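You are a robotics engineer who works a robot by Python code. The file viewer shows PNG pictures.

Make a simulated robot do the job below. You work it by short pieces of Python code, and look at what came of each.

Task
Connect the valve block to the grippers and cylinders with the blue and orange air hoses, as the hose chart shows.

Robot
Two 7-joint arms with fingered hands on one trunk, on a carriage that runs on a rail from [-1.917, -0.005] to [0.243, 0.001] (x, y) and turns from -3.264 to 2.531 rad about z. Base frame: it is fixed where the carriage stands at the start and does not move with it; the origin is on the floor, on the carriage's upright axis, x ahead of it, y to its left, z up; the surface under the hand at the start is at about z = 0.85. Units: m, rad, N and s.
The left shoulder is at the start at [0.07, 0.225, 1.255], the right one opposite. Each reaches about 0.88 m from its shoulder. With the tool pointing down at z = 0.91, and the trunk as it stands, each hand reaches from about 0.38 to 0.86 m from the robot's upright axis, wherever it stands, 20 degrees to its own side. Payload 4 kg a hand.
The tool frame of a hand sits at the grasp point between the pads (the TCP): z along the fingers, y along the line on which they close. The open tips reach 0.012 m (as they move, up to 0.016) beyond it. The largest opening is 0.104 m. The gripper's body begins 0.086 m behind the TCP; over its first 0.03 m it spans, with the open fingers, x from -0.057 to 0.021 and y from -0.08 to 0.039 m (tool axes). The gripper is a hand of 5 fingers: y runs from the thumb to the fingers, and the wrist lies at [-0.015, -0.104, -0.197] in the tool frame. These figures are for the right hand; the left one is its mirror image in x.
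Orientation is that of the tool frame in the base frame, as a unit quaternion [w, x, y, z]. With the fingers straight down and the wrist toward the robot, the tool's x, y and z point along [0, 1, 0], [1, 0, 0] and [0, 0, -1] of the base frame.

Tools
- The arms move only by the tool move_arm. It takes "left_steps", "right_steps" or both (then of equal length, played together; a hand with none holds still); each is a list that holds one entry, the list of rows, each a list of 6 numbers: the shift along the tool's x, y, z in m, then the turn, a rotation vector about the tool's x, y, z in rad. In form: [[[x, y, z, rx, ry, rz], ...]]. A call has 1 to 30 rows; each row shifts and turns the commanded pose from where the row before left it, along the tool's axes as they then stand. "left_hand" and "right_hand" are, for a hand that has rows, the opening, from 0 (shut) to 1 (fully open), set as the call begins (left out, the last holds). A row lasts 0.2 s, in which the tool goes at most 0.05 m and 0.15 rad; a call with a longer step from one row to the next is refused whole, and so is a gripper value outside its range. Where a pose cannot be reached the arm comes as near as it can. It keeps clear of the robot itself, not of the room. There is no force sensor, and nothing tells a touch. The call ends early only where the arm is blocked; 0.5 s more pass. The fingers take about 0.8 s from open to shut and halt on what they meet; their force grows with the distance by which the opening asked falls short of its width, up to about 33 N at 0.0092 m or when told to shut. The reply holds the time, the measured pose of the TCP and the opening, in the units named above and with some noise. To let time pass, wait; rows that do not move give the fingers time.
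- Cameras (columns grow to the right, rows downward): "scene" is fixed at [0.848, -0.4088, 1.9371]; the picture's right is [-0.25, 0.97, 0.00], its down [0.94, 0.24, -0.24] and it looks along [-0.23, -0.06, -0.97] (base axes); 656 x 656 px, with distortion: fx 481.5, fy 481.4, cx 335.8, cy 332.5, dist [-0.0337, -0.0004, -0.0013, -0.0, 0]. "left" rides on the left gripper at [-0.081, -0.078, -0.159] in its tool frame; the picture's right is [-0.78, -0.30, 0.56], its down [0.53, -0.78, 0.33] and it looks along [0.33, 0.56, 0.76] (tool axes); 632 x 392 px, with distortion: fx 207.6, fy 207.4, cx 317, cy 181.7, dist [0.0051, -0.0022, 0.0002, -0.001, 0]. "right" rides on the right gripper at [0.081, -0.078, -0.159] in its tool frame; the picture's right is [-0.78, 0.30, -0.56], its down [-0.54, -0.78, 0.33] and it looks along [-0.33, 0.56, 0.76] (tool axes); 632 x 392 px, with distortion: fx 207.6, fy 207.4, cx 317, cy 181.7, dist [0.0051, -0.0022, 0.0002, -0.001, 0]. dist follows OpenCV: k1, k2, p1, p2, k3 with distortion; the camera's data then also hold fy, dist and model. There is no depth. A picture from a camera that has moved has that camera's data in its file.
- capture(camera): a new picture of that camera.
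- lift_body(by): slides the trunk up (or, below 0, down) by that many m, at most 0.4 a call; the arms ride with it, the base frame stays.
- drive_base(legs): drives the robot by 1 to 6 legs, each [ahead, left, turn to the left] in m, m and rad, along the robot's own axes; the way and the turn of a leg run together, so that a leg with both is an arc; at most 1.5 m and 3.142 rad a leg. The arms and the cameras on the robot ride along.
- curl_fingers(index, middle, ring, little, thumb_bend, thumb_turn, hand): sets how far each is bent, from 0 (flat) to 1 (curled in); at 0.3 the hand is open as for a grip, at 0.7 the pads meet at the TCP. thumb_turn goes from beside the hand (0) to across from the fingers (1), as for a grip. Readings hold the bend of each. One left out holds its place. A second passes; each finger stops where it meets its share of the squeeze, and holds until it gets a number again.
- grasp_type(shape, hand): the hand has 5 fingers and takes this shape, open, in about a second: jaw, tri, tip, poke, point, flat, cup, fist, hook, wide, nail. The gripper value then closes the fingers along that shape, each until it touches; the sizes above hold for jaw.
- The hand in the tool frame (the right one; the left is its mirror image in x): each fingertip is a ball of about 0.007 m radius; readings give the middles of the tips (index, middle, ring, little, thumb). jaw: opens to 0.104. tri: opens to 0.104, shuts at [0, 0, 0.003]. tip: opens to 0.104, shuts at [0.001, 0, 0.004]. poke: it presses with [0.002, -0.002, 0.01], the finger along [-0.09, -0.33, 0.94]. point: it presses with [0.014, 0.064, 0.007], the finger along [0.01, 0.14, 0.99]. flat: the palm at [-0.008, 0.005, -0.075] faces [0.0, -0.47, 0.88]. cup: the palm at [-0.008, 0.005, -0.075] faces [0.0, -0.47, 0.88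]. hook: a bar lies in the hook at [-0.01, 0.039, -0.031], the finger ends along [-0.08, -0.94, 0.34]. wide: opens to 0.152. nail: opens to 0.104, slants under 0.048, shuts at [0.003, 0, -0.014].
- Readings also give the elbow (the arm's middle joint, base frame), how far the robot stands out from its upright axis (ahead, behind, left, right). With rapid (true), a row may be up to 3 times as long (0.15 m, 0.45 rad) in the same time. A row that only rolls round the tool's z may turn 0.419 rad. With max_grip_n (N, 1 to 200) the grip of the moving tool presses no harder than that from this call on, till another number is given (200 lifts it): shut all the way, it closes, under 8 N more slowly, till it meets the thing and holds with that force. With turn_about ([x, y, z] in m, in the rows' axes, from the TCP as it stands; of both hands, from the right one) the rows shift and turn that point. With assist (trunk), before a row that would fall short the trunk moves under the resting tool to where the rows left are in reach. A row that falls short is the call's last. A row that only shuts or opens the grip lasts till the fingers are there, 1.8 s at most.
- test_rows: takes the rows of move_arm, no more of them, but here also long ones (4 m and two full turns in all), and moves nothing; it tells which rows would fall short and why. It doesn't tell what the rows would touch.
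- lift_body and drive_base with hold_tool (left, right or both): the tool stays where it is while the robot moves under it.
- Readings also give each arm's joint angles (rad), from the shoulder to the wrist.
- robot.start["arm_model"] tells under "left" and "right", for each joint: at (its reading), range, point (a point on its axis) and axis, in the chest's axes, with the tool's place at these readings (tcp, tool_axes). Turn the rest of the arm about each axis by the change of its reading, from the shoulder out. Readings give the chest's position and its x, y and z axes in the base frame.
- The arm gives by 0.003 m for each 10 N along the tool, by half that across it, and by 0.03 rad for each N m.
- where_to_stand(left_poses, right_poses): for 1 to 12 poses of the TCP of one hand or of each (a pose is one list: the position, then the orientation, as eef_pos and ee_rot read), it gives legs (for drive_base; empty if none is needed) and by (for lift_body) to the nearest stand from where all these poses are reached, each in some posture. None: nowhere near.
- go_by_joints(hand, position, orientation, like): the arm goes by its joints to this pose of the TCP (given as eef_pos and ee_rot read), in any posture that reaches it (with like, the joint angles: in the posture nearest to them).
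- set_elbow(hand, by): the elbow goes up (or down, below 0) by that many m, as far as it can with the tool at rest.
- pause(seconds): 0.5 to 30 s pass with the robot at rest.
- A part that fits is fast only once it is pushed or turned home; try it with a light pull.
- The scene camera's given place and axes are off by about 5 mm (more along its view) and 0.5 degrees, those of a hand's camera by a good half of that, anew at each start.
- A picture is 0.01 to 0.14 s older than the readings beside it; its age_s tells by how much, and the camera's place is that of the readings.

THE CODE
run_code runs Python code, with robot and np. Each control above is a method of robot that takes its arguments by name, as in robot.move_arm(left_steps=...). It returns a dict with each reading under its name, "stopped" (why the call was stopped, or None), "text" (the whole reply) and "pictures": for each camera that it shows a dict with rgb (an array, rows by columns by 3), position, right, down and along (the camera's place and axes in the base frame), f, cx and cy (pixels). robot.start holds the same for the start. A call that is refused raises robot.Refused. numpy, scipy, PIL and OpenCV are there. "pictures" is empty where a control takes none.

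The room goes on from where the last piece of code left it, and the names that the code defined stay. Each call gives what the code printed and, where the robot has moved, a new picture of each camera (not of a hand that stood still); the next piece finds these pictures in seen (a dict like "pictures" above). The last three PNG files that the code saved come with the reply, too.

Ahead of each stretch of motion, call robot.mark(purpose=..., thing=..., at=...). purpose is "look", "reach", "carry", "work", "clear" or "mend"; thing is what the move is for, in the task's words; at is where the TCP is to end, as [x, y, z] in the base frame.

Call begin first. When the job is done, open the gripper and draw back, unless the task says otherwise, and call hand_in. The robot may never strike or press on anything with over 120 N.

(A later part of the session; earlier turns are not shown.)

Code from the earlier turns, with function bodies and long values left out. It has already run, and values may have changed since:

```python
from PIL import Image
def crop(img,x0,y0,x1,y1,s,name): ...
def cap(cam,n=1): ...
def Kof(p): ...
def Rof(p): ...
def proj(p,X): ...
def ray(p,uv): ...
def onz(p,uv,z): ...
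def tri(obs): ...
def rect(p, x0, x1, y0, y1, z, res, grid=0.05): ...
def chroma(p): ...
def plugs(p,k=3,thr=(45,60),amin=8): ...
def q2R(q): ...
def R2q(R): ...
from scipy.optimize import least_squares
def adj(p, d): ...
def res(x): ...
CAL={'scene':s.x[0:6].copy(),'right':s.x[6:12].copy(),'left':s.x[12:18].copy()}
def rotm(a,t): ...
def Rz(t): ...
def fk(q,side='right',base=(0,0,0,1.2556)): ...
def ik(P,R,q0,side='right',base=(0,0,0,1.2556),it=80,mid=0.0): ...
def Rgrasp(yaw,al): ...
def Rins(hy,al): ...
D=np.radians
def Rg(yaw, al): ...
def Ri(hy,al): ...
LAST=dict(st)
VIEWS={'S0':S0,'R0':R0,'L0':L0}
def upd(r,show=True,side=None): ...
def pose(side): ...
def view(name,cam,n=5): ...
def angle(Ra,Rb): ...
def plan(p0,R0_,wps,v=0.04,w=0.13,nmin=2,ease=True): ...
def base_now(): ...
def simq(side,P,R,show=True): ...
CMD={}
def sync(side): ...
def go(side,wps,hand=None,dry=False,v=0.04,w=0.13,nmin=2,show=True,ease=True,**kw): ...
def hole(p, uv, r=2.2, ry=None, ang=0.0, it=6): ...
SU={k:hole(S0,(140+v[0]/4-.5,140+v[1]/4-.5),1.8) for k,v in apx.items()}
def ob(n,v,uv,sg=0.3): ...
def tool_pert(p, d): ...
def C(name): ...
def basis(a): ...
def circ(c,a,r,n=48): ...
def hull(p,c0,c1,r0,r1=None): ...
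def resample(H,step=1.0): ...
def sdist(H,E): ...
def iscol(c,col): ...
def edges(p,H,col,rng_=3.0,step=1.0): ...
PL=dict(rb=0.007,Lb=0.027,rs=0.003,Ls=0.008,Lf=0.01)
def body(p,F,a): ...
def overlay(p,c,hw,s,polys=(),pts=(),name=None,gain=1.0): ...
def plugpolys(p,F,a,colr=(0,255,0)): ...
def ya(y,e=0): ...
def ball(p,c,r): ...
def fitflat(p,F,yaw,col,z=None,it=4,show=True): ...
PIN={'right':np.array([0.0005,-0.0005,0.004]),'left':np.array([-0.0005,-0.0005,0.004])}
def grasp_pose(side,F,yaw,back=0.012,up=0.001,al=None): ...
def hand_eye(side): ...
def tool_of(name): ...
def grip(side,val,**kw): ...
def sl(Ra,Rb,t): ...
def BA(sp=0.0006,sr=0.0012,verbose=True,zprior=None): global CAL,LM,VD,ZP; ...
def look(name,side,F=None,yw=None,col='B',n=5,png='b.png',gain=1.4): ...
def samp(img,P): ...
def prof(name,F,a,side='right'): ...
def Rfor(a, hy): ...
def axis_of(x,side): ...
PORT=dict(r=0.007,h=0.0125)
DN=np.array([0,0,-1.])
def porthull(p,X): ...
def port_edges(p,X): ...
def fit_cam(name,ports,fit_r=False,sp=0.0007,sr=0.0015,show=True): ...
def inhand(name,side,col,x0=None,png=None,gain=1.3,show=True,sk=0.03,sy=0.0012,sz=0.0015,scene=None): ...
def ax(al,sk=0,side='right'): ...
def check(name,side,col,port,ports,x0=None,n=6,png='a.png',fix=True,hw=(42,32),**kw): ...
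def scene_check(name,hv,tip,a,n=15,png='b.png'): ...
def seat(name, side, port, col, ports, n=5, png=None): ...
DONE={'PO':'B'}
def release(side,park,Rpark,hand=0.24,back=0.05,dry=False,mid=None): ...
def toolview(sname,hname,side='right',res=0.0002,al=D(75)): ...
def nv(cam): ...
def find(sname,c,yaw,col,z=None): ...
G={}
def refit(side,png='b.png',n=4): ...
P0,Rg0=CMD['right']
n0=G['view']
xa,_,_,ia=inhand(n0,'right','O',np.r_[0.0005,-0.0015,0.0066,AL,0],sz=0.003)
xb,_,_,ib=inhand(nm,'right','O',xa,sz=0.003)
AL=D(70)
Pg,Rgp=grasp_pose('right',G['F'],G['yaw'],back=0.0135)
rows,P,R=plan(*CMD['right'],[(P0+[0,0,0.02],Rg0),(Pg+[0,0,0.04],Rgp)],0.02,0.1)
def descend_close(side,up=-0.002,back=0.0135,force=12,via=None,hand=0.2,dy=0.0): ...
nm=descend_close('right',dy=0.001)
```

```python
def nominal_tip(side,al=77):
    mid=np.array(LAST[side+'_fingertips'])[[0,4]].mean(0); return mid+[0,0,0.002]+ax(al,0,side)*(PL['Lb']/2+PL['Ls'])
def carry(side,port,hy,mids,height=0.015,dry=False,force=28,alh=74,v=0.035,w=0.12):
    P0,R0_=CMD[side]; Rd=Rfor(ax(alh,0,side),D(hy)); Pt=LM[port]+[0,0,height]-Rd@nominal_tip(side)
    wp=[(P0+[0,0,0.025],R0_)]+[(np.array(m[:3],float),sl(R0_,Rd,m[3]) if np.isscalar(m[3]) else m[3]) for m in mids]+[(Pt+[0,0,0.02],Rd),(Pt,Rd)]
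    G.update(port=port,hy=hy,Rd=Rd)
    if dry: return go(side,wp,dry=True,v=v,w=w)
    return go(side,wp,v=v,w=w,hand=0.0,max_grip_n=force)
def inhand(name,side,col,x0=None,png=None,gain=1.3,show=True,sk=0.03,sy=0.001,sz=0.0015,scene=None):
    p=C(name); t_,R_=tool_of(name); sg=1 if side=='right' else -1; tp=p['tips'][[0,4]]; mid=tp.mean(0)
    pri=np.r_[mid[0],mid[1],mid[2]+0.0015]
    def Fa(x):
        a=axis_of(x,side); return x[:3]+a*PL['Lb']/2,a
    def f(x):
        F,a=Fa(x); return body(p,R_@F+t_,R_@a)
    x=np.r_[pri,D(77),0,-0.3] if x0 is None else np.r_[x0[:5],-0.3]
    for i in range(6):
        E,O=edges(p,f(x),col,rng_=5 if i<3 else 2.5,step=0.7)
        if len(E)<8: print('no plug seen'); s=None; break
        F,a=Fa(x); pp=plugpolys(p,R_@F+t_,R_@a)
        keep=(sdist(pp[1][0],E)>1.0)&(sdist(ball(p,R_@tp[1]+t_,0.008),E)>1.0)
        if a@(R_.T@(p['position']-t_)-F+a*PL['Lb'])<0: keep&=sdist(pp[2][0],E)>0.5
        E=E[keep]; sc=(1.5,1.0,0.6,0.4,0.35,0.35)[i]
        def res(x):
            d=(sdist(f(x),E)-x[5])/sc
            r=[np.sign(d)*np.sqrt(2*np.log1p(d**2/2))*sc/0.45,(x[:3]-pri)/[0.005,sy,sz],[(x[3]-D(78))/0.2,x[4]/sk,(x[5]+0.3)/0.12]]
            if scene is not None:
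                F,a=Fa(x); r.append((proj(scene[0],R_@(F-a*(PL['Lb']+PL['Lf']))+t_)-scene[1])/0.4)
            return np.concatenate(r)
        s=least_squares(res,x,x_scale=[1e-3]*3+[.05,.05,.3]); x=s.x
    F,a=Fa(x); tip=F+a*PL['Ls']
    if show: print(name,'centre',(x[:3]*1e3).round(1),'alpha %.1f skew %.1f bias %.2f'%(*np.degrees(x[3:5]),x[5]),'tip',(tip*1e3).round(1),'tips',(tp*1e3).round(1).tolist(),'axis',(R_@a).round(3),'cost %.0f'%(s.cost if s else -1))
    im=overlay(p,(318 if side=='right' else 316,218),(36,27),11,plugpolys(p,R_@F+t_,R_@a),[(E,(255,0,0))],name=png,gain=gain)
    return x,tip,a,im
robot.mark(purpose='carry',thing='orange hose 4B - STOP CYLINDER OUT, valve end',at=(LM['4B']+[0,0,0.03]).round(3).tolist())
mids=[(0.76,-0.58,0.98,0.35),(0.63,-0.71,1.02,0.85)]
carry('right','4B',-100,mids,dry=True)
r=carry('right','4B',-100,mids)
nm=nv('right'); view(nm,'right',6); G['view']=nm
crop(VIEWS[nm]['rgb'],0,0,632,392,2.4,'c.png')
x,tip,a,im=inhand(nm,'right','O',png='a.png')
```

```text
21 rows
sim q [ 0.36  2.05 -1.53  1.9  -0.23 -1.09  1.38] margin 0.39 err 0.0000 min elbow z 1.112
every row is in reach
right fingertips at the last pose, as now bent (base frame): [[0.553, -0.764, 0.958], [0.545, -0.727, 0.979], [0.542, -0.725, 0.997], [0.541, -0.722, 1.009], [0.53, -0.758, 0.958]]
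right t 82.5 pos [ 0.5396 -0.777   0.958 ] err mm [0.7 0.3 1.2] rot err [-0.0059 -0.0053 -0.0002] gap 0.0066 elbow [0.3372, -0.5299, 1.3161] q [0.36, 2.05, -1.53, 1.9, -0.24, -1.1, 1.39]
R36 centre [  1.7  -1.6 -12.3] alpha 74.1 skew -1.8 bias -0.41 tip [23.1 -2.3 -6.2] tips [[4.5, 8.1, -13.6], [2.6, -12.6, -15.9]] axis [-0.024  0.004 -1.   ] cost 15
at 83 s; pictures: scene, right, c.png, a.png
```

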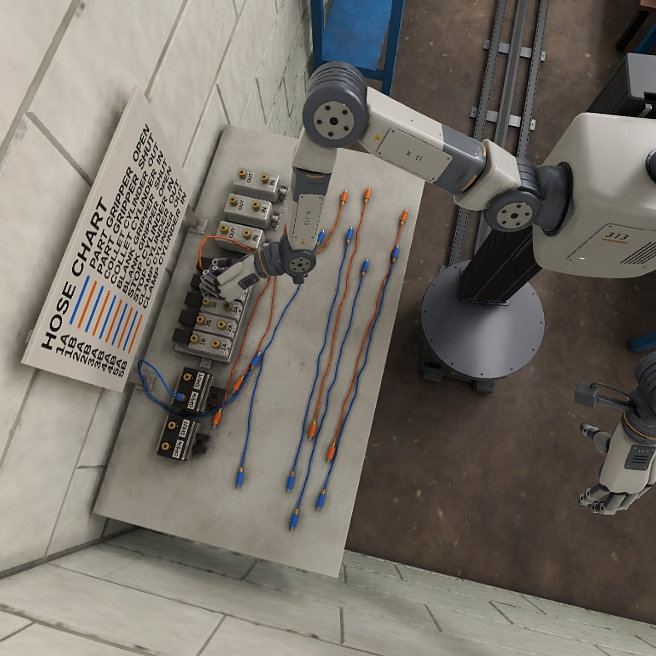

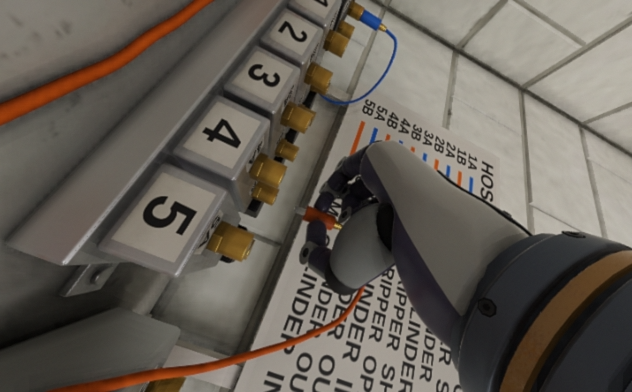

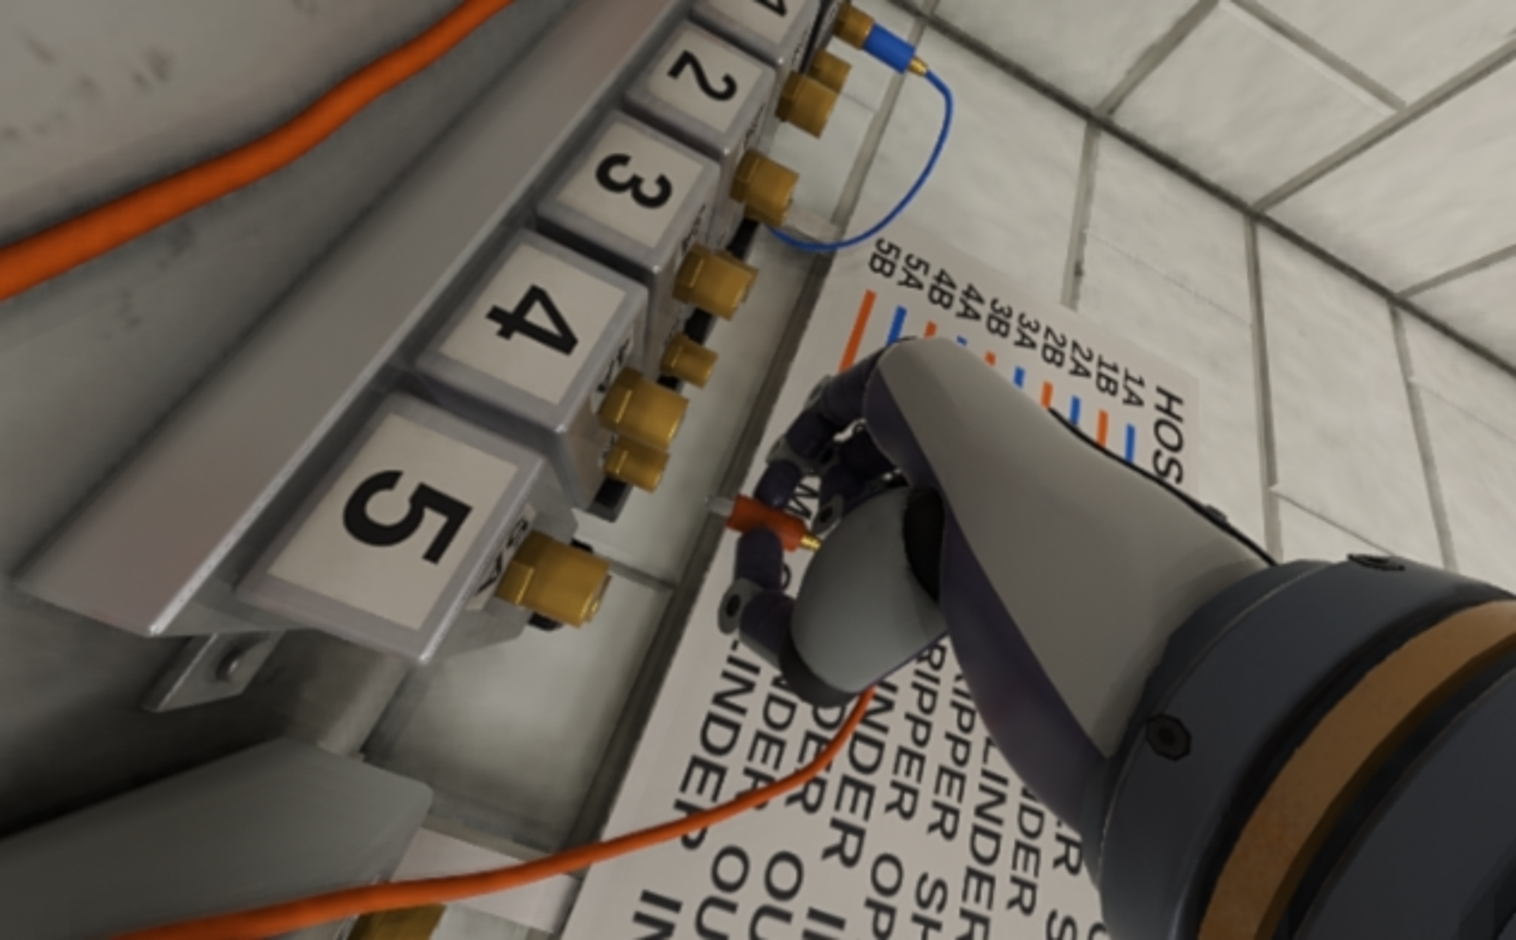

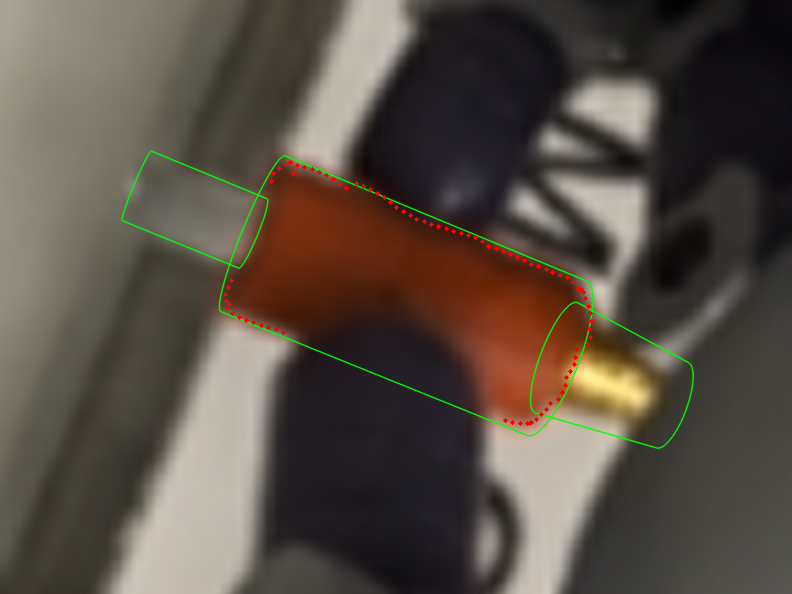

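```python
PORT['r']=0.00715
ALLP=list(SU.keys())
def fit_cam(name,ports=None,fit_r=False,sp=0.001,sr=0.002,show=True):
    V=VIEWS[name]; p0=adj(V,CAL[V['cam']]); d=VD.get(name,np.zeros(6)).copy(); Hh,Ww=V['rgb'].shape[:2]
    def vis(p,k):
        dd=(LM[k]-p['position']); zc=dd@p['along']
        if zc<0.04 or zc/np.linalg.norm(dd)<0.45: return False
        u=proj(p,LM[k]); return 8<u[0]<Ww-8 and 8<u[1]<Hh-8
    for it in range(3):
        p=tool_pert(p0,d); vs=[k for k in ALLP if vis(p,k)]; Hs={k:hull(p,LM[k],LM[k]+DN*0.018,PORT['r']) for k in vs}; Es={}
        for k in (ports or vs):
            if k not in vs: continue
            E=port_edges(p,LM[k])
            if k in DONE and len(E): E=E[sdist(body(p,LM[k],DN),E)>1.0]
            for k2 in vs:
                if k2!=k and len(E): E=E[sdist(Hs[k2],E)>1.5]
            if len(E)>8: Es[k]=E
        if not Es: print('no ports seen'); return {}
        def res(x):
            p=tool_pert(p0,x[:6]); r=[]
            for k,E in Es.items():
                dd=(sdist(porthull(p,LM[k]),E)-x[6])/0.4; r.append(np.sign(dd)*np.sqrt(2*np.log1p(dd**2/2))/np.sqrt(max(1,len(E)/10)))
            return np.concatenate(r+[x[:3]/sr,x[3:6]/sp,[x[6]/0.15]])
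        x=least_squares(res,np.r_[d,0],x_scale=[1e-3]*6+[0.3]).x; d=x[:6]
    VD[name]=d; p=C(name)
    if show: print(name,'cam fix',(d*1e3).round(1),'bias %.2f'%x[6],{k:(len(E),float(np.median(np.abs(sdist(porthull(p,LM[k]),E))).round(2))) for k,E in Es.items()})
    return Es
def measure(side,n=6,nm=None,scene=True,x0=None,fix=True,wide=False):
    port,col=G['port'],G['col']
    if nm is None: nm=nv(side); view(nm,side,n)
    G['view']=nm; Es=fit_cam(nm) if fix else {}
    x,tip,a,im=inhand(nm,side,col,x0); p=C(nm); t_,R_=tool_of(nm); G.update(x=x,tip=tip,a=a)
    e=R_@tip+t_-LM[port]; los=LM[port]-p['position']; los[2]=0; los/=np.linalg.norm(los); lat=np.cross([0,0,1],los)
    print('tool vs cmd',((t_-CMD[side][0])*1e3).round(1),'| tip - port',(e*1e3).round(1),'lateral %.1f depth %.1f'%(e@lat*1e3,e@los*1e3),'gap',LAST[side+'_finger_gap'])
    F=tip-a*PL['Ls']; c_=proj(p,R_@F+t_)*0.6+0.4*proj(p,LM[port]); hw,s=((90,100),4) if wide else ((44,33),8)
    i0=overlay(p,c_,hw,s,gain=1.4); i1=overlay(p,c_,hw,s,plugpolys(p,R_@F+t_,R_@a)[:2]+[(porthull(p,LM[k]),(0,255,255)) for k in set(Es)|{port}]+[(proj(p,circ(LM[port],DN,0.003)),(255,0,0))],[(E,(255,0,255)) for E in Es.values()] if wide else [],gain=1.4)
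    out=np.hstack([i0,i1])
    if scene:
        sn=nv('scene'); view(sn,'scene',10); S=C(sn); X=R_@(F-a*(PL['Lb']+PL['Lf']))+t_; top=proj(S,X); G['sview']=sn; G['stop']=top
        j0=overlay(S,top,(12,8),20,gain=1.8); j1=overlay(S,top,(12,8),20,[(proj(S,circ(R_@(F-a*PL['Lb'])+t_,R_@a,PL['rb'])),(0,255,0)),(proj(S,circ(X,R_@a,0.003)),(255,255,0))],gain=1.8)
        j=np.hstack([j0,j1]); j=np.pad(j,((0,0),(0,out.shape[1]-j.shape[1]),(0,0))); out=np.vstack([out,j])
    Image.fromarray(out).save('a.png'); return e
e=measure('right',nm=G['view'],wide=True)
```

```text
R36 cam fix [-2.6  2.7 -2.4 -0.3  1.5  0.6] bias 0.07 {'5B': (14, 0.24), '5A': (43, 0.36), '4B': (30, 0.19), '4A': (34, 0.24), '3B': (39, 0.1), '3A': (24, 0.47), '2B': (20, 0.31), '2A': (22, 0.12), '1B': (17, 0.27), '1A': (30, 0.25), 'PS': (20, 0.11), 'PO': (14, 0.03)}
R36 centre [  1.7  -1.6 -12.3] alpha 74.1 skew -1.7 bias -0.41 tip [23.1 -2.2 -6.2] tips [[4.5, 8.1, -13.6], [2.6, -12.6, -15.9]] axis [-0.026  0.001 -1.   ] cost 15
tool vs cmd [-0.4  2.1  2. ] | tip - port [-1.9  0.2 18.2] lateral -1.8 depth -0.7 gap 0.0066
at 83 s; pictures: a.png
```

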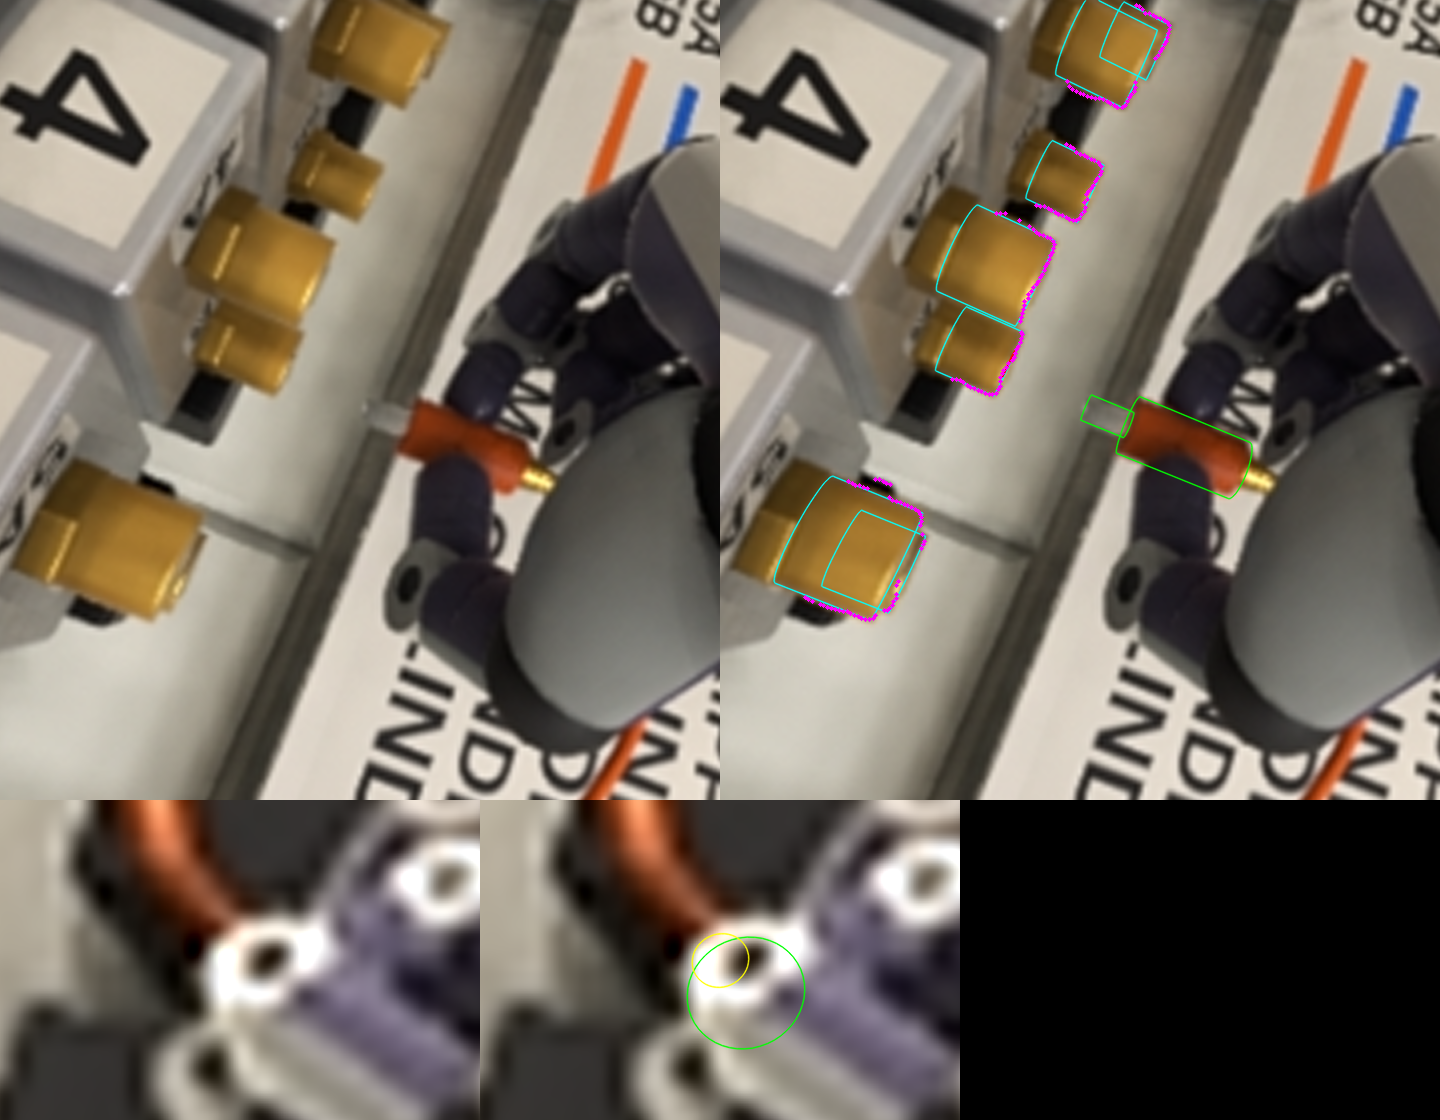

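```python
def approach(side,height=0.002,dR=None):
    t_,R_=tool_of(G['view']); CMD[side]=(t_,R_); Rd=R_ if dR is None else dR@R_
    Pt=LM[G['port']]+[0,0,height]-Rd@G['tip']; up=(t_-Pt)[2]
    wp=([(Pt+[0,0,min(0.005,up/2)],Rd)] if up>0.004 else [])+[(Pt,Rd)]
    return go(side,wp,v=0.008,nmin=1)
robot.mark(purpose='work',thing='plug orange hose into 4B',at=(LM['4B']+[0,-0.015,0.012]).round(3).tolist())
approach('right'); e=measure('right',scene=False,x0=G['x'])
```

```text
right t 83.8 pos [ 0.5406 -0.777   0.9413] err mm [ 0.2 -1.5 -1.4] rot err [ 0.0011 -0.0014  0.0023] gap 0.0062 elbow [0.3464, -0.5338, 1.3013] q [0.36, 2.0, -1.54, 1.87, -0.24, -1.12, 1.4]
R37 cam fix [-1.7  2.4 -1.7 -0.6  0.7 -0.9] bias -0.08 {'5A': (69, 0.14), '4B': (28, 0.1), '4A': (44, 0.07), '3B': (38, 0.14), '3A': (40, 0.29), '2B': (12, 0.2), '2A': (36, 0.08), '1B': (12, 0.66), '1A': (37, 0.1), 'PS': (21, 0.11), 'PO': (15, 0.05)}
R37 centre [  1.8  -1.7 -12.6] alpha 74.9 skew -2.9 bias -0.42 tip [23.2 -2.8 -6.8] tips [[4.5, 8.1, -13.6], [2.6, -12.6, -15.9]] axis [-0.044  0.017 -0.999] cost 15
tool vs cmd [ 0.4  0.1 -2.1] | tip - port [ 0.   0.8 -0.1] lateral 0.2 depth -0.7 gap 0.0062
at 84 s; pictures: scene, right, a.png
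```

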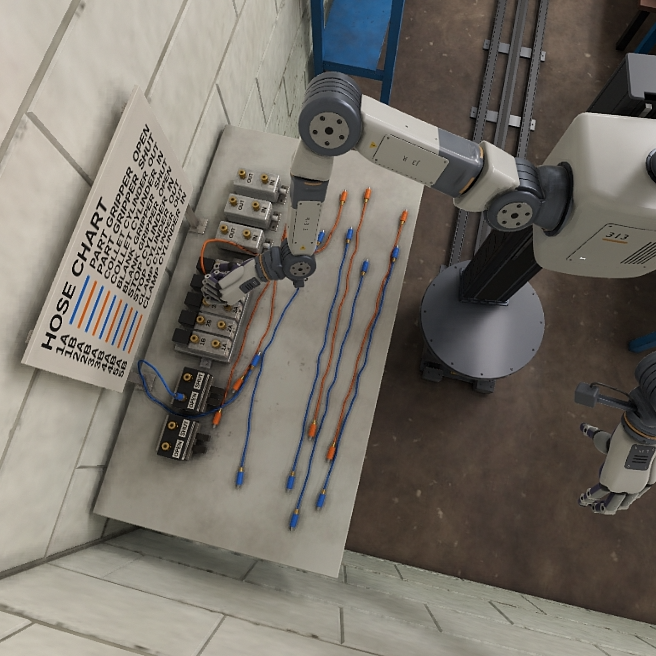

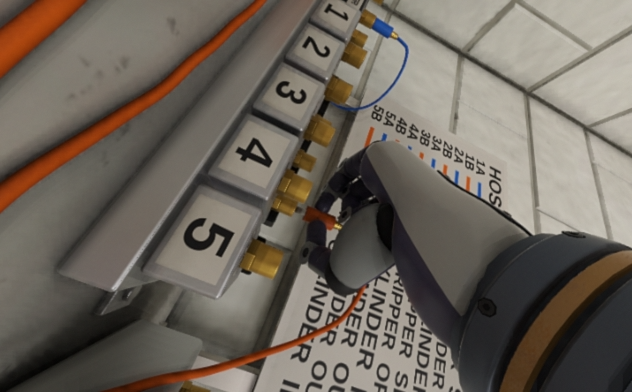

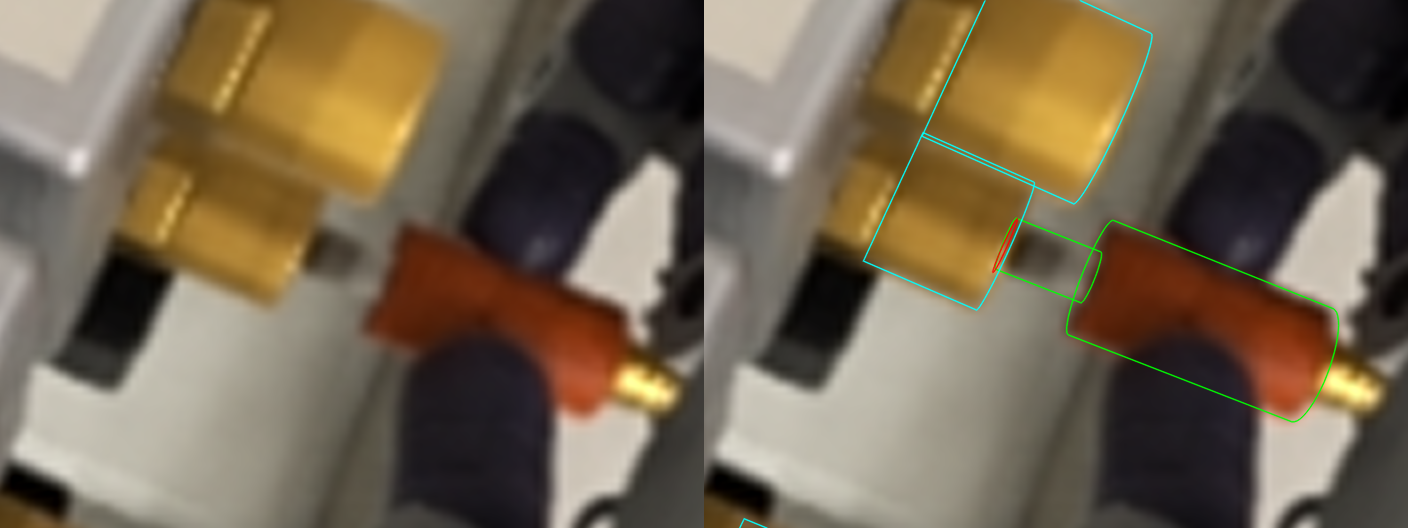

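```python
def push(side,dz,dxy=(0,0),force=None,v=0.004,resync=False):
    if resync: CMD[side]=tool_of(G['view'])
    P_,R_=CMD[side]; kw=dict(hand=0.0,max_grip_n=force) if force else {}
    return go(side,[(P_+[dxy[0],dxy[1],-dz],R_)],v=v,ease=False,nmin=1,**kw)
push('right',0.006,(-0.0005,-0.0006),force=33,v=0.003,resync=True); e=measure('right',scene=False,x0=G['x'],n=4)
```

```text
right t 84.9 pos [ 0.5406 -0.7763  0.9377] err mm [ 0.3 -0.3  3.1] rot err [-0.0012 -0.0043  0.0011] gap 0.0044 elbow [0.345, -0.5361, 1.2945] q [0.36, 1.98, -1.55, 1.86, -0.25, -1.13, 1.4]
R38 cam fix [-1.6  1.6 -0.9 -0.5  2.8 -0.6] bias -0.08 {'5A': (70, 0.14), '4B': (29, 0.19), '4A': (47, 0.13), '3B': (38, 0.12), '3A': (42, 0.4), '2B': (12, 0.18), '2A': (38, 0.1), '1B': (12, 0.64), '1A': (38, 0.12), 'PS': (21, 0.09), 'PO': (14, 0.07)}
R38 centre [  1.1  -1.5 -12.5] alpha 74.6 skew -1.9 bias -0.38 tip [22.5 -2.2 -6.6] tips [[3.9, 8.0, -13.8], [2.3, -12.5, -14.9]] axis [-0.027  0.006 -1.   ] cost 15
tool vs cmd [0.1 0.3 2.2] | tip - port [ 0.1 -0.1 -3.2] lateral 0.1 depth 0.1 gap 0.0044
at 85 s; pictures: scene, right, a.png
```

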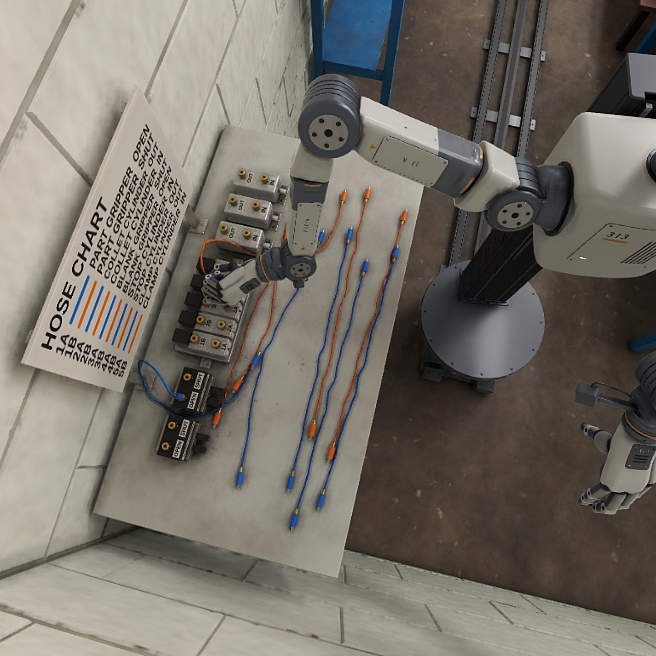

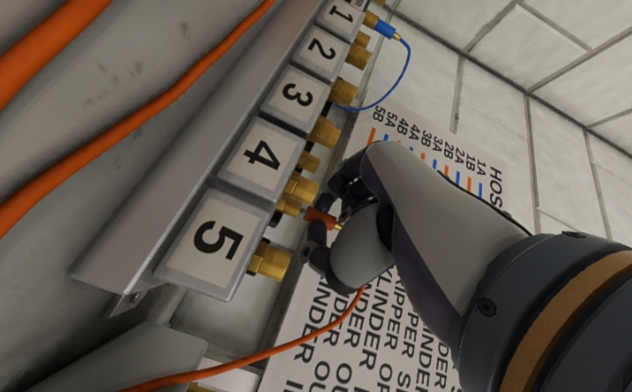

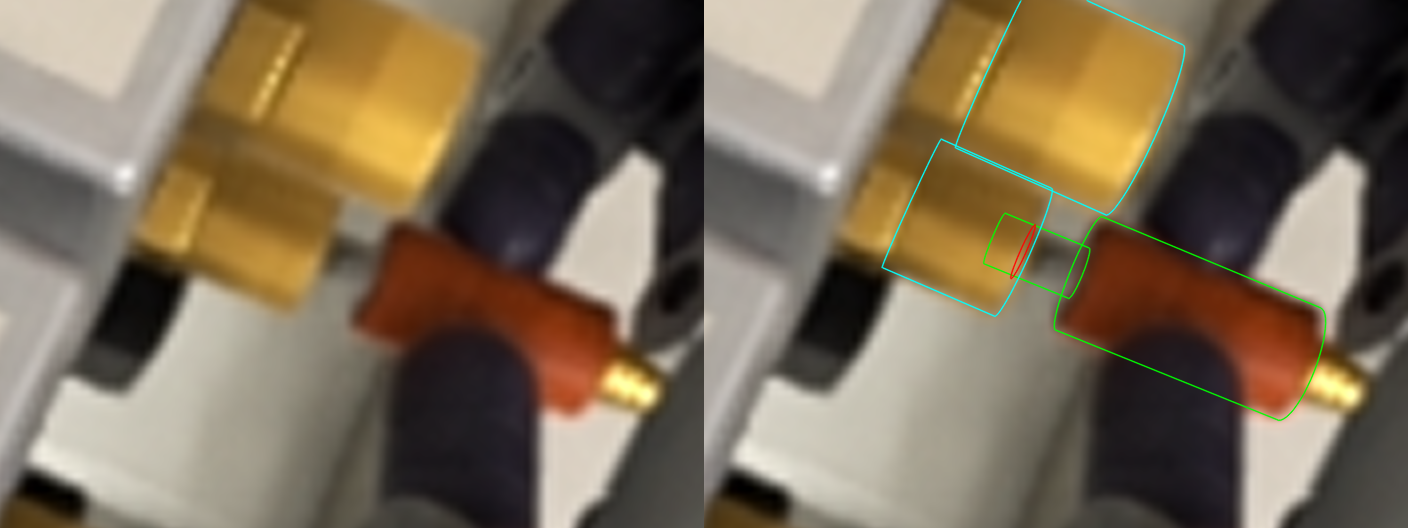

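```python
def seat(side,n=4,fix=True):
    port,col=G['port'],G['col']; name=nv(side); view(name,side,n); G['view']=name
    if fix: fit_cam(name,show=False)
    p=C(name); X=LM[port]; x=np.zeros(3)
    u=np.cross(DN,X-p['position']); u/=np.linalg.norm(u)
    f=lambda x:body(p,X+[0,0,x[0]]+u*x[1],(DN+u*x[2])/np.linalg.norm(DN+u*x[2]))
    t_,R_=tool_of(name); th=R_@p['tips'][4]+t_; top=proj(p,X+[0,0,0.008]); dd=proj(p,X+[0,0,0.02])-top
    for i in range(4):
        E,O=edges(p,f(x),col,rng_=5 if i<2 else 2.5,step=0.7)
        if len(E): E=E[(sdist(ball(p,th,0.008),E)>1.0)&((E-top)@dd>0)]
        if len(E)<8: print('no plug seen'); break
        x=least_squares(lambda x:np.r_[(sdist(f(x),E)+0.4)/0.35,x[1]/0.0005,x[2]/0.05],x,x_scale=[1e-3,1e-3,.05],loss='cauchy').x
    G['def']=t_-CMD[side][0]
    print(name,'gap at port mm %.1f, side %.1f, lean %.1f deg'%(x[0]*1e3,x[1]*1e3,np.degrees(x[2])),'tool vs cmd',(G['def']*1e3).round(1),'gap',LAST[side+'_finger_gap'])
    return x,overlay(p,proj(p,X+[0,0,0.008]),(34,28),9,[],gain=1.5)
push('right',0.0125); xa,ia=seat('right'); Image.fromarray(ia).save('a.png')
```

```text
right t 86.1 pos [ 0.54   -0.7772  0.9307] err mm [-0.3 -1.2  8.6] rot err [-0.0065 -0.0067 -0.0003] gap 0.0043 elbow [0.3504, -0.5378, 1.2916] q [0.36, 1.96, -1.56, 1.84, -0.26, -1.14, 1.41]
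R39 gap at port mm 0.0, side 0.7, lean 3.0 deg tool vs cmd [-0.4  0.1  8.1] gap 0.0043
at 86 s; pictures: scene, right, a.png
```

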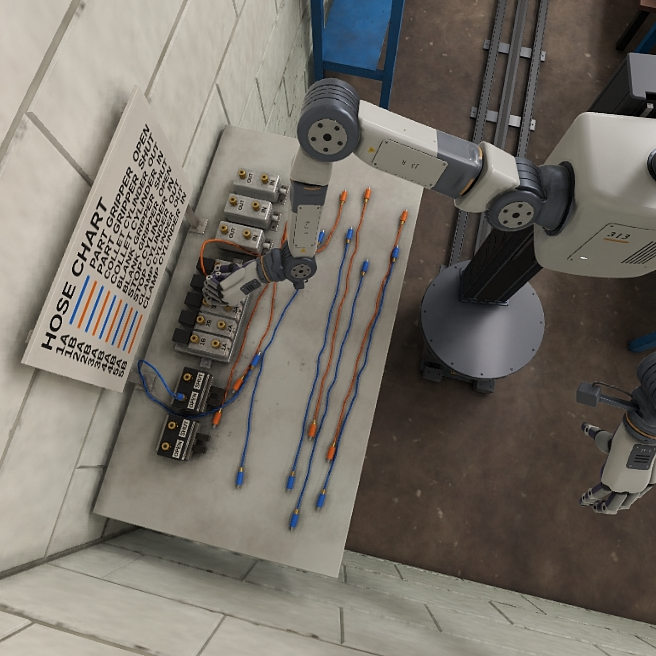

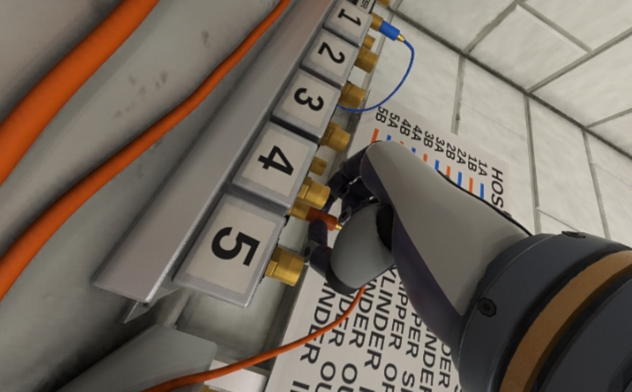

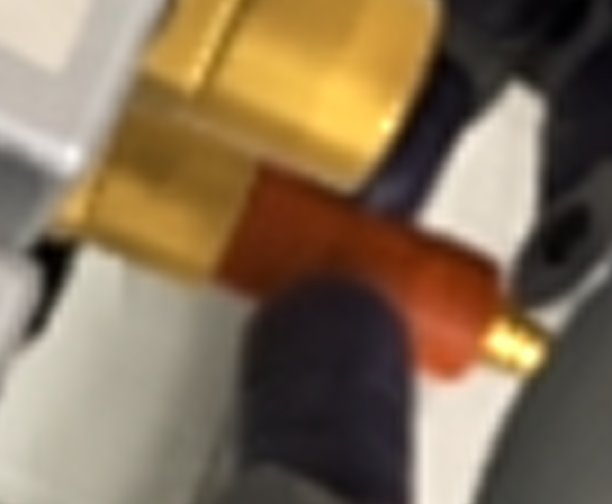

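```python
def pull(side,extra=0.0025):
    P_,R_=CMD[side]; Pn=P_+[G['def'][0]*0.5,G['def'][1]*0.5,G['def'][2]+extra]
    robot.mark(purpose='work',thing='try the plug in %s with a light pull'%NAME.get(G['port'],G['port']),at=Pn.round(3).tolist())
    go(side,[(Pn,R_)],v=0.006,ease=False,show=False); x,im=seat(side)
    ok=x[0]<0.0012
    if ok: DONE[G['port']]=G['col']
    return ok,im
NAME={'PO':'PART GRIPPER OPEN','PS':'PART GRIPPER SHUT','BO':'BLANK GRIPPER OPEN','BS':'BLANK GRIPPER SHUT'}
ok,ib=pull('right'); Image.fromarray(np.hstack([ia,ib])).save('a.png')
if ok:
    parkR=np.array([0.70,-0.45,1.05]); RparkR=Rg(D(20),AL)
    release('right',parkR,RparkR,dry=True)
    robot.mark(purpose='clear',thing='orange hose 4B, valve end',at=parkR.tolist())
    release('right',parkR,RparkR,hand=0.2)
p=view('S20','scene',10)
Image.fromarray(rect(C('S20'),0.10,1.02,-0.92,-0.35,0.856,0.0006,0.05)).save('b.png')
```

```text
R40 gap at port mm 0.1, side 0.5, lean 1.8 deg tool vs cmd [-0.2 -0.3 -1.6] gap 0.0042
18 rows
sim q [ 0.91  1.92 -0.88  2.32  1.04 -1.38  2.05] margin 0.14 err 0.0000 min elbow z 1.259
every row is in reach
right fingertips at the last pose, as now bent (base frame): [[0.703, -0.459, 1.065], [0.674, -0.459, 1.104], [0.655, -0.463, 1.105], [0.643, -0.466, 1.104], [0.694, -0.441, 1.067]]
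right t 92.0 [0.702, -0.4507, 1.0513] elbow [0.314, -0.5444, 1.262] q [ 0.89  1.93 -0.87  2.31  1.05 -1.36  2.06]
at 92 s; pictures: scene, right, a.png, b.png
```

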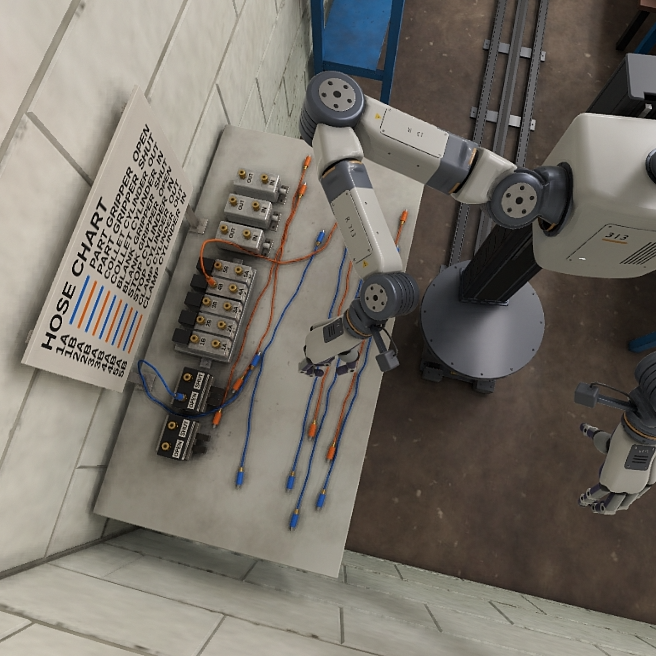

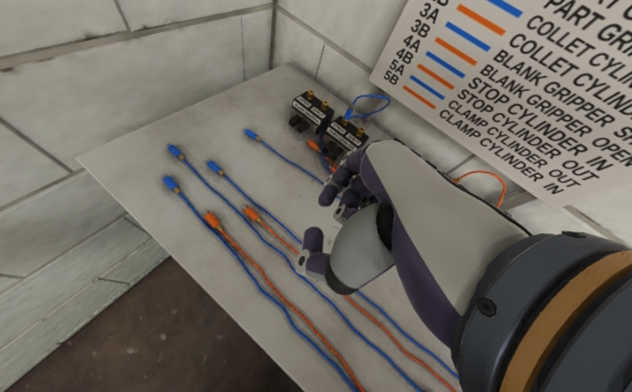

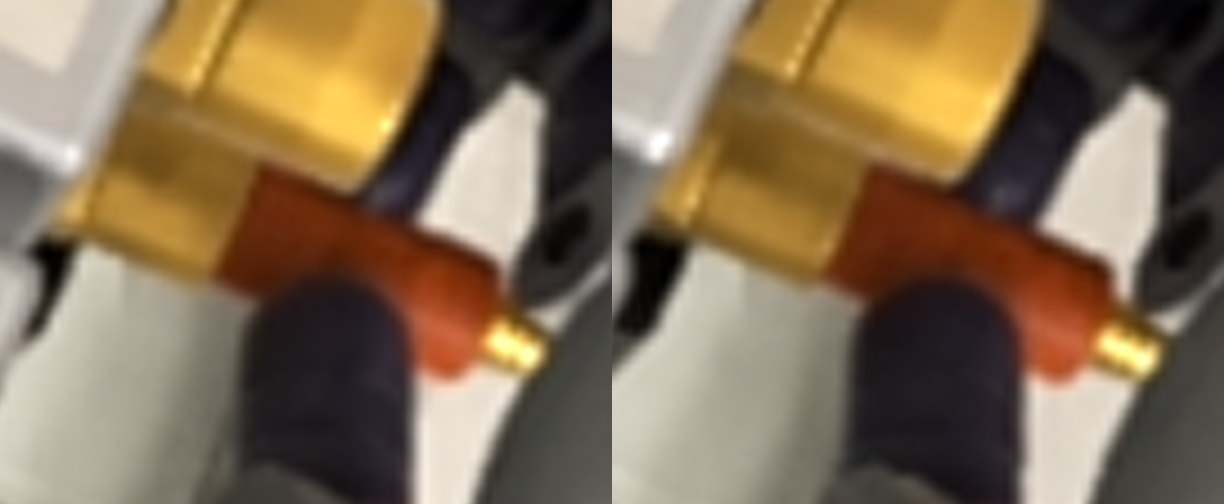

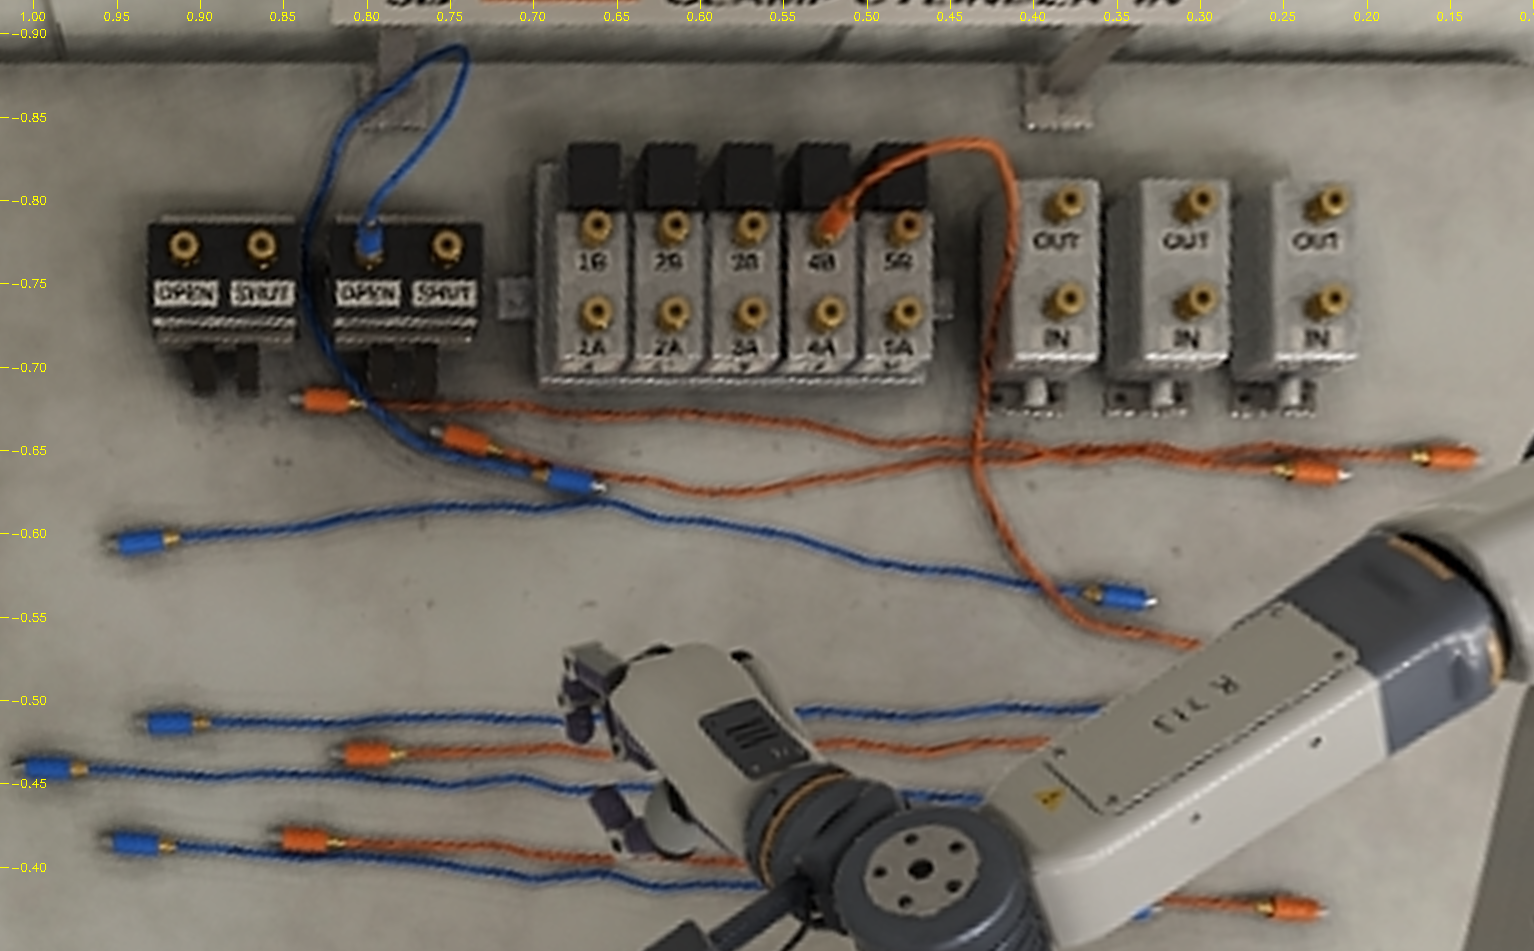

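```python
def chain(side,base,q,stops,show=True):
    p,R,_,_=fk(q,side,base); out=[]
    for nm,wps in stops:
        rows,P,Rr=plan(p,R,wps,0.05,0.14); worst=9; em=0; el=9
        for p,R in zip(P[1:],Rr[1:]):
            q,e,mg=ik(p,R,q,side,base,it=20,mid=0.1); worst=min(worst,mg.min()); em=max(em,e); el=min(el,fk(q,side,base)[2][3][2])
        if show: print('  %-6s'%nm,q.round(1),'margin %.2f err %.3f elbow'%(worst,em),fk(q,side,base)[2][3].round(2),'min z %.2f'%el,len(rows))
    return q
def gp(side,c,yaw,h=0.0):
    P,R=grasp_pose(side,np.r_[c,ZP]+0.0135*ya(D(yaw)),D(yaw),back=0.0135); return (P+[0,0,h],R)
def ip(side,port,hy,h=0.0):
    R=Rfor(ax(74,0,side),D(hy)); sg=1 if side=='right' else -1
    return (LM[port]+[0,0,h]-R@np.array([sg*0.024,-0.002,-0.006]),R)
ql=np.array(LAST['left_joint angles'])
for hd in (-1.45,-1.75):
    print('heading',hd); b=(0.24,0,hd,1.186)
    chain('left',b,ql,[('o3m',[gp('left',(0.222,-0.53),180,0.08),gp('left',(0.222,-0.53),180)]),('c1o',[ip('left','c1o',-85,0.08),ip('left','c1o',-85)]),
      ('o2m',[gp('left',(0.15,-0.647),180,0.1),gp('left',(0.15,-0.647),180)]),('c3o',[ip('left','c3o',-85,0.08),ip('left','c3o',-85)]),
      ('o5m',[gp('left',(0.243,-0.374),180,0.1),gp('left',(0.243,-0.374),180)]),('3B',[ip('left','3B',-105,0.08),ip('left','3B',-105)]),
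      ('b1m',[gp('left',(0.675,-0.633),168,0.1),gp('left',(0.675,-0.633),168)]),('PS',[ip('left','PS',-78,0.08),ip('left','PS',-78)])])
```

```text
heading -1.45
  o3m    [ 1.4  0.3 -1.9  1.8 -2.5  1.  -1.3] margin 0.32 err 0.000 elbow [ 0.6  -0.35  1.12] min z 1.12 8
  c1o    [ 1.2  0.5 -1.5  1.1 -2.9 -0.  -3. ] margin 0.01 err 0.122 elbow [ 0.64 -0.32  1.09] min z 1.09 18
  o2m    [ 1.3 -0.  -1.7  1.1 -2.3  0.8 -1.7] margin 0.01 err 0.107 elbow [ 0.49 -0.37  1.1 ] min z 1.07 19
  c3o    [ 1.2  0.1 -1.5  1.  -2.9  0.2 -3. ] margin 0.01 err 0.131 elbow [ 0.54 -0.36  1.07] min z 1.07 18
  o5m    [ 1.3  0.4 -1.9  2.3 -2.8  1.3 -1. ] margin 0.01 err 0.119 elbow [ 0.63 -0.33  1.09] min z 1.04 19
  3B     [ 1.3  0.4 -1.9  0.3 -2.9 -1.1 -3. ] margin 0.01 err 0.065 elbow [ 0.63 -0.33  1.11] min z 1.11 26
  b1m    [ 1.7  0.7 -2.6  0.9 -2.9 -0.7 -1. ] margin 0.01 err 0.165 elbow [ 0.7  -0.29  1.21] min z 1.12 19
  PS     [ 1.3  0.7 -1.7  0.5 -2.9 -0.8 -3. ] margin 0.01 err 0.092 elbow [ 0.7  -0.28  1.11] min z 1.11 17
heading -1.75
  o3m    [ 1.4  0.7 -1.8  2.  -2.7  1.1 -1.2] margin 0.20 err 0.000 elbow [ 0.61 -0.4   1.12] min z 1.12 10
  c1o    [ 1.   0.9 -1.3  1.5 -2.9  0.1 -3. ] margin 0.01 err 0.138 elbow [ 0.67 -0.34  1.08] min z 1.08 18
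  o2m    [ 1.2  0.4 -1.6  1.5 -2.5  1.  -1.5] margin 0.01 err 0.124 elbow [ 0.52 -0.42  1.08] min z 1.03 19
  c3o    [ 1.1  0.6 -1.4  1.4 -2.9  0.4 -3. ] margin 0.01 err 0.143 elbow [ 0.58 -0.4   1.06] min z 1.06 18
  o5m    [ 1.4  0.7 -2.1  2.5 -2.9  1.4 -0.8] margin 0.01 err 0.133 elbow [ 0.59 -0.41  1.12] min z 1.02 19
  3B     [ 1.3  1.1 -1.7  0.9 -2.9 -0.9 -3. ] margin 0.01 err 0.101 elbow [ 0.7  -0.33  1.13] min z 1.13 26
  b1m    [ 2.3  1.4 -2.6  1.2 -2.9 -0.8 -0.9] margin 0.01 err 0.419 elbow [ 0.76 -0.24  1.23] min z 1.14 19
  PS     [ 1.   1.2 -1.3  0.9 -2.9 -0.7 -3. ] margin 0.01 err 0.422 elbow [ 0.74 -0.27  1.12] min z 1.12 17
at 92 s; pictures: none, as the robot has not moved
```

```python
for hd in (-1.7,):
  for q0 in ([1.4,0.7,-1.8,2.0,0.44,-1.1,1.94],[0.4,0.5,-0.8,2.0,0.5,-1.4,1.5]):
    print('heading',hd); b=(0.24,0,hd,1.186); P,R=gp('left',(0.222,-0.53),180,0.1)
    q,e,mg=ik(P,R,np.array(q0),'left',b,mid=0.1); print(q.round(2),e,mg.min())
    chain('left',b,q,[('o3m',[gp('left',(0.222,-0.53),180)]),('c1o',[ip('left','c1o',-85,0.08),ip('left','c1o',-85)]),
      ('o2m',[gp('left',(0.15,-0.647),180,0.1),gp('left',(0.15,-0.647),180)]),('c3o',[ip('left','c3o',-85,0.08),ip('left','c3o',-85)]),
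      ('o5m',[gp('left',(0.243,-0.374),180,0.1),gp('left',(0.243,-0.374),180)]),('3B',[ip('left','3B',-105,0.08),ip('left','3B',-105)]),
      ('b1m',[gp('left',(0.675,-0.633),168,0.1),gp('left',(0.675,-0.633),168)]),('PS',[ip('left','PS',-78,0.08),ip('left','PS',-78)])])
```

```text
heading -1.7
[ 1.43  0.69 -1.6   2.09  0.73 -1.23  1.79] 1.8864881365633962e-07 0.42617486766447277
  o3m    [ 1.2  0.7 -1.6  2.   0.5 -1.1  1.8] margin 0.44 err 0.000 elbow [ 0.61 -0.38  1.08] min z 1.08 4
  c1o    [ 1.1  0.9 -1.3  1.4 -0.1 -0.1 -0. ] margin 0.54 err 0.000 elbow [ 0.67 -0.34  1.08] min z 1.08 18
  o2m    [ 0.8  0.2 -0.9  1.4  0.4 -1.2  1.2] margin 0.61 err 0.000 elbow [ 0.49 -0.36  0.97] min z 0.97 19
  c3o    [ 1.1  0.5 -1.3  1.3 -0.  -0.3 -0.2] margin 0.66 err 0.000 elbow [ 0.58 -0.38  1.05] min z 0.98 18
  o5m    [-0.   0.4 -0.7  2.4 -0.1 -1.5  1. ] margin 0.01 err 0.028 elbow [ 0.56 -0.13  0.86] min z 0.86 19
  3B     [ 0.7  0.7 -0.1  0.9  1.8 -1.2 -2.8] margin 0.08 err 0.000 elbow [ 0.64 -0.31  1.  ] min z 0.87 26
  b1m    [ 0.4  1.  -0.2  1.2  1.5 -1.1 -0.3] margin 0.32 err 0.000 elbow [ 0.72 -0.23  1.02] min z 0.98 19
  PS     [ 0.6  0.8  0.2  0.9  1.7 -1.  -2.7] margin 0.31 err 0.000 elbow [ 0.67 -0.28  1.  ] min z 1.00 17
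heading -1.7
[ 0.87  0.56 -0.97  2.09  0.55 -1.52  1.39] 1.855004731897475e-07 0.4261110138842108
  o3m    [ 0.7  0.6 -1.1  2.   0.4 -1.3  1.4] margin 0.44 err 0.000 elbow [ 0.6  -0.32  0.97] min z 0.97 4
  c1o    [ 1.   0.8 -1.3  1.4  0.3 -0.1 -0.4] margin 0.54 err 0.000 elbow [ 0.67 -0.34  1.07] min z 0.99 18
  o2m    [ 0.7  0.1 -0.7  1.4  0.3 -1.2  1. ] margin 0.49 err 0.000 elbow [ 0.46 -0.34  0.94] min z 0.94 19
  c3o    [ 1.   0.5 -1.2  1.3  0.1 -0.3 -0.3] margin 0.57 err 0.000 elbow [ 0.57 -0.38  1.03] min z 0.95 18
  o5m    [-0.1  0.2 -0.6  2.4 -0.1 -1.5  0.9] margin 0.01 err 0.028 elbow [ 0.52 -0.09  0.85] min z 0.85 19
  3B     [ 0.7  0.7 -0.   0.9  1.8 -1.2 -2.8] margin 0.08 err 0.000 elbow [ 0.64 -0.32  1.  ] min z 0.86 26
  b1m    [ 0.4  1.  -0.2  1.2  1.5 -1.1 -0.3] margin 0.33 err 0.000 elbow [ 0.72 -0.23  1.02] min z 0.98 19
  PS     [ 0.6  0.8  0.2  0.9  1.7 -1.  -2.7] margin 0.31 err 0.000 elbow [ 0.67 -0.28  1.  ] min z 1.00 17
at 92 s; pictures: none, as the robot has not moved
```

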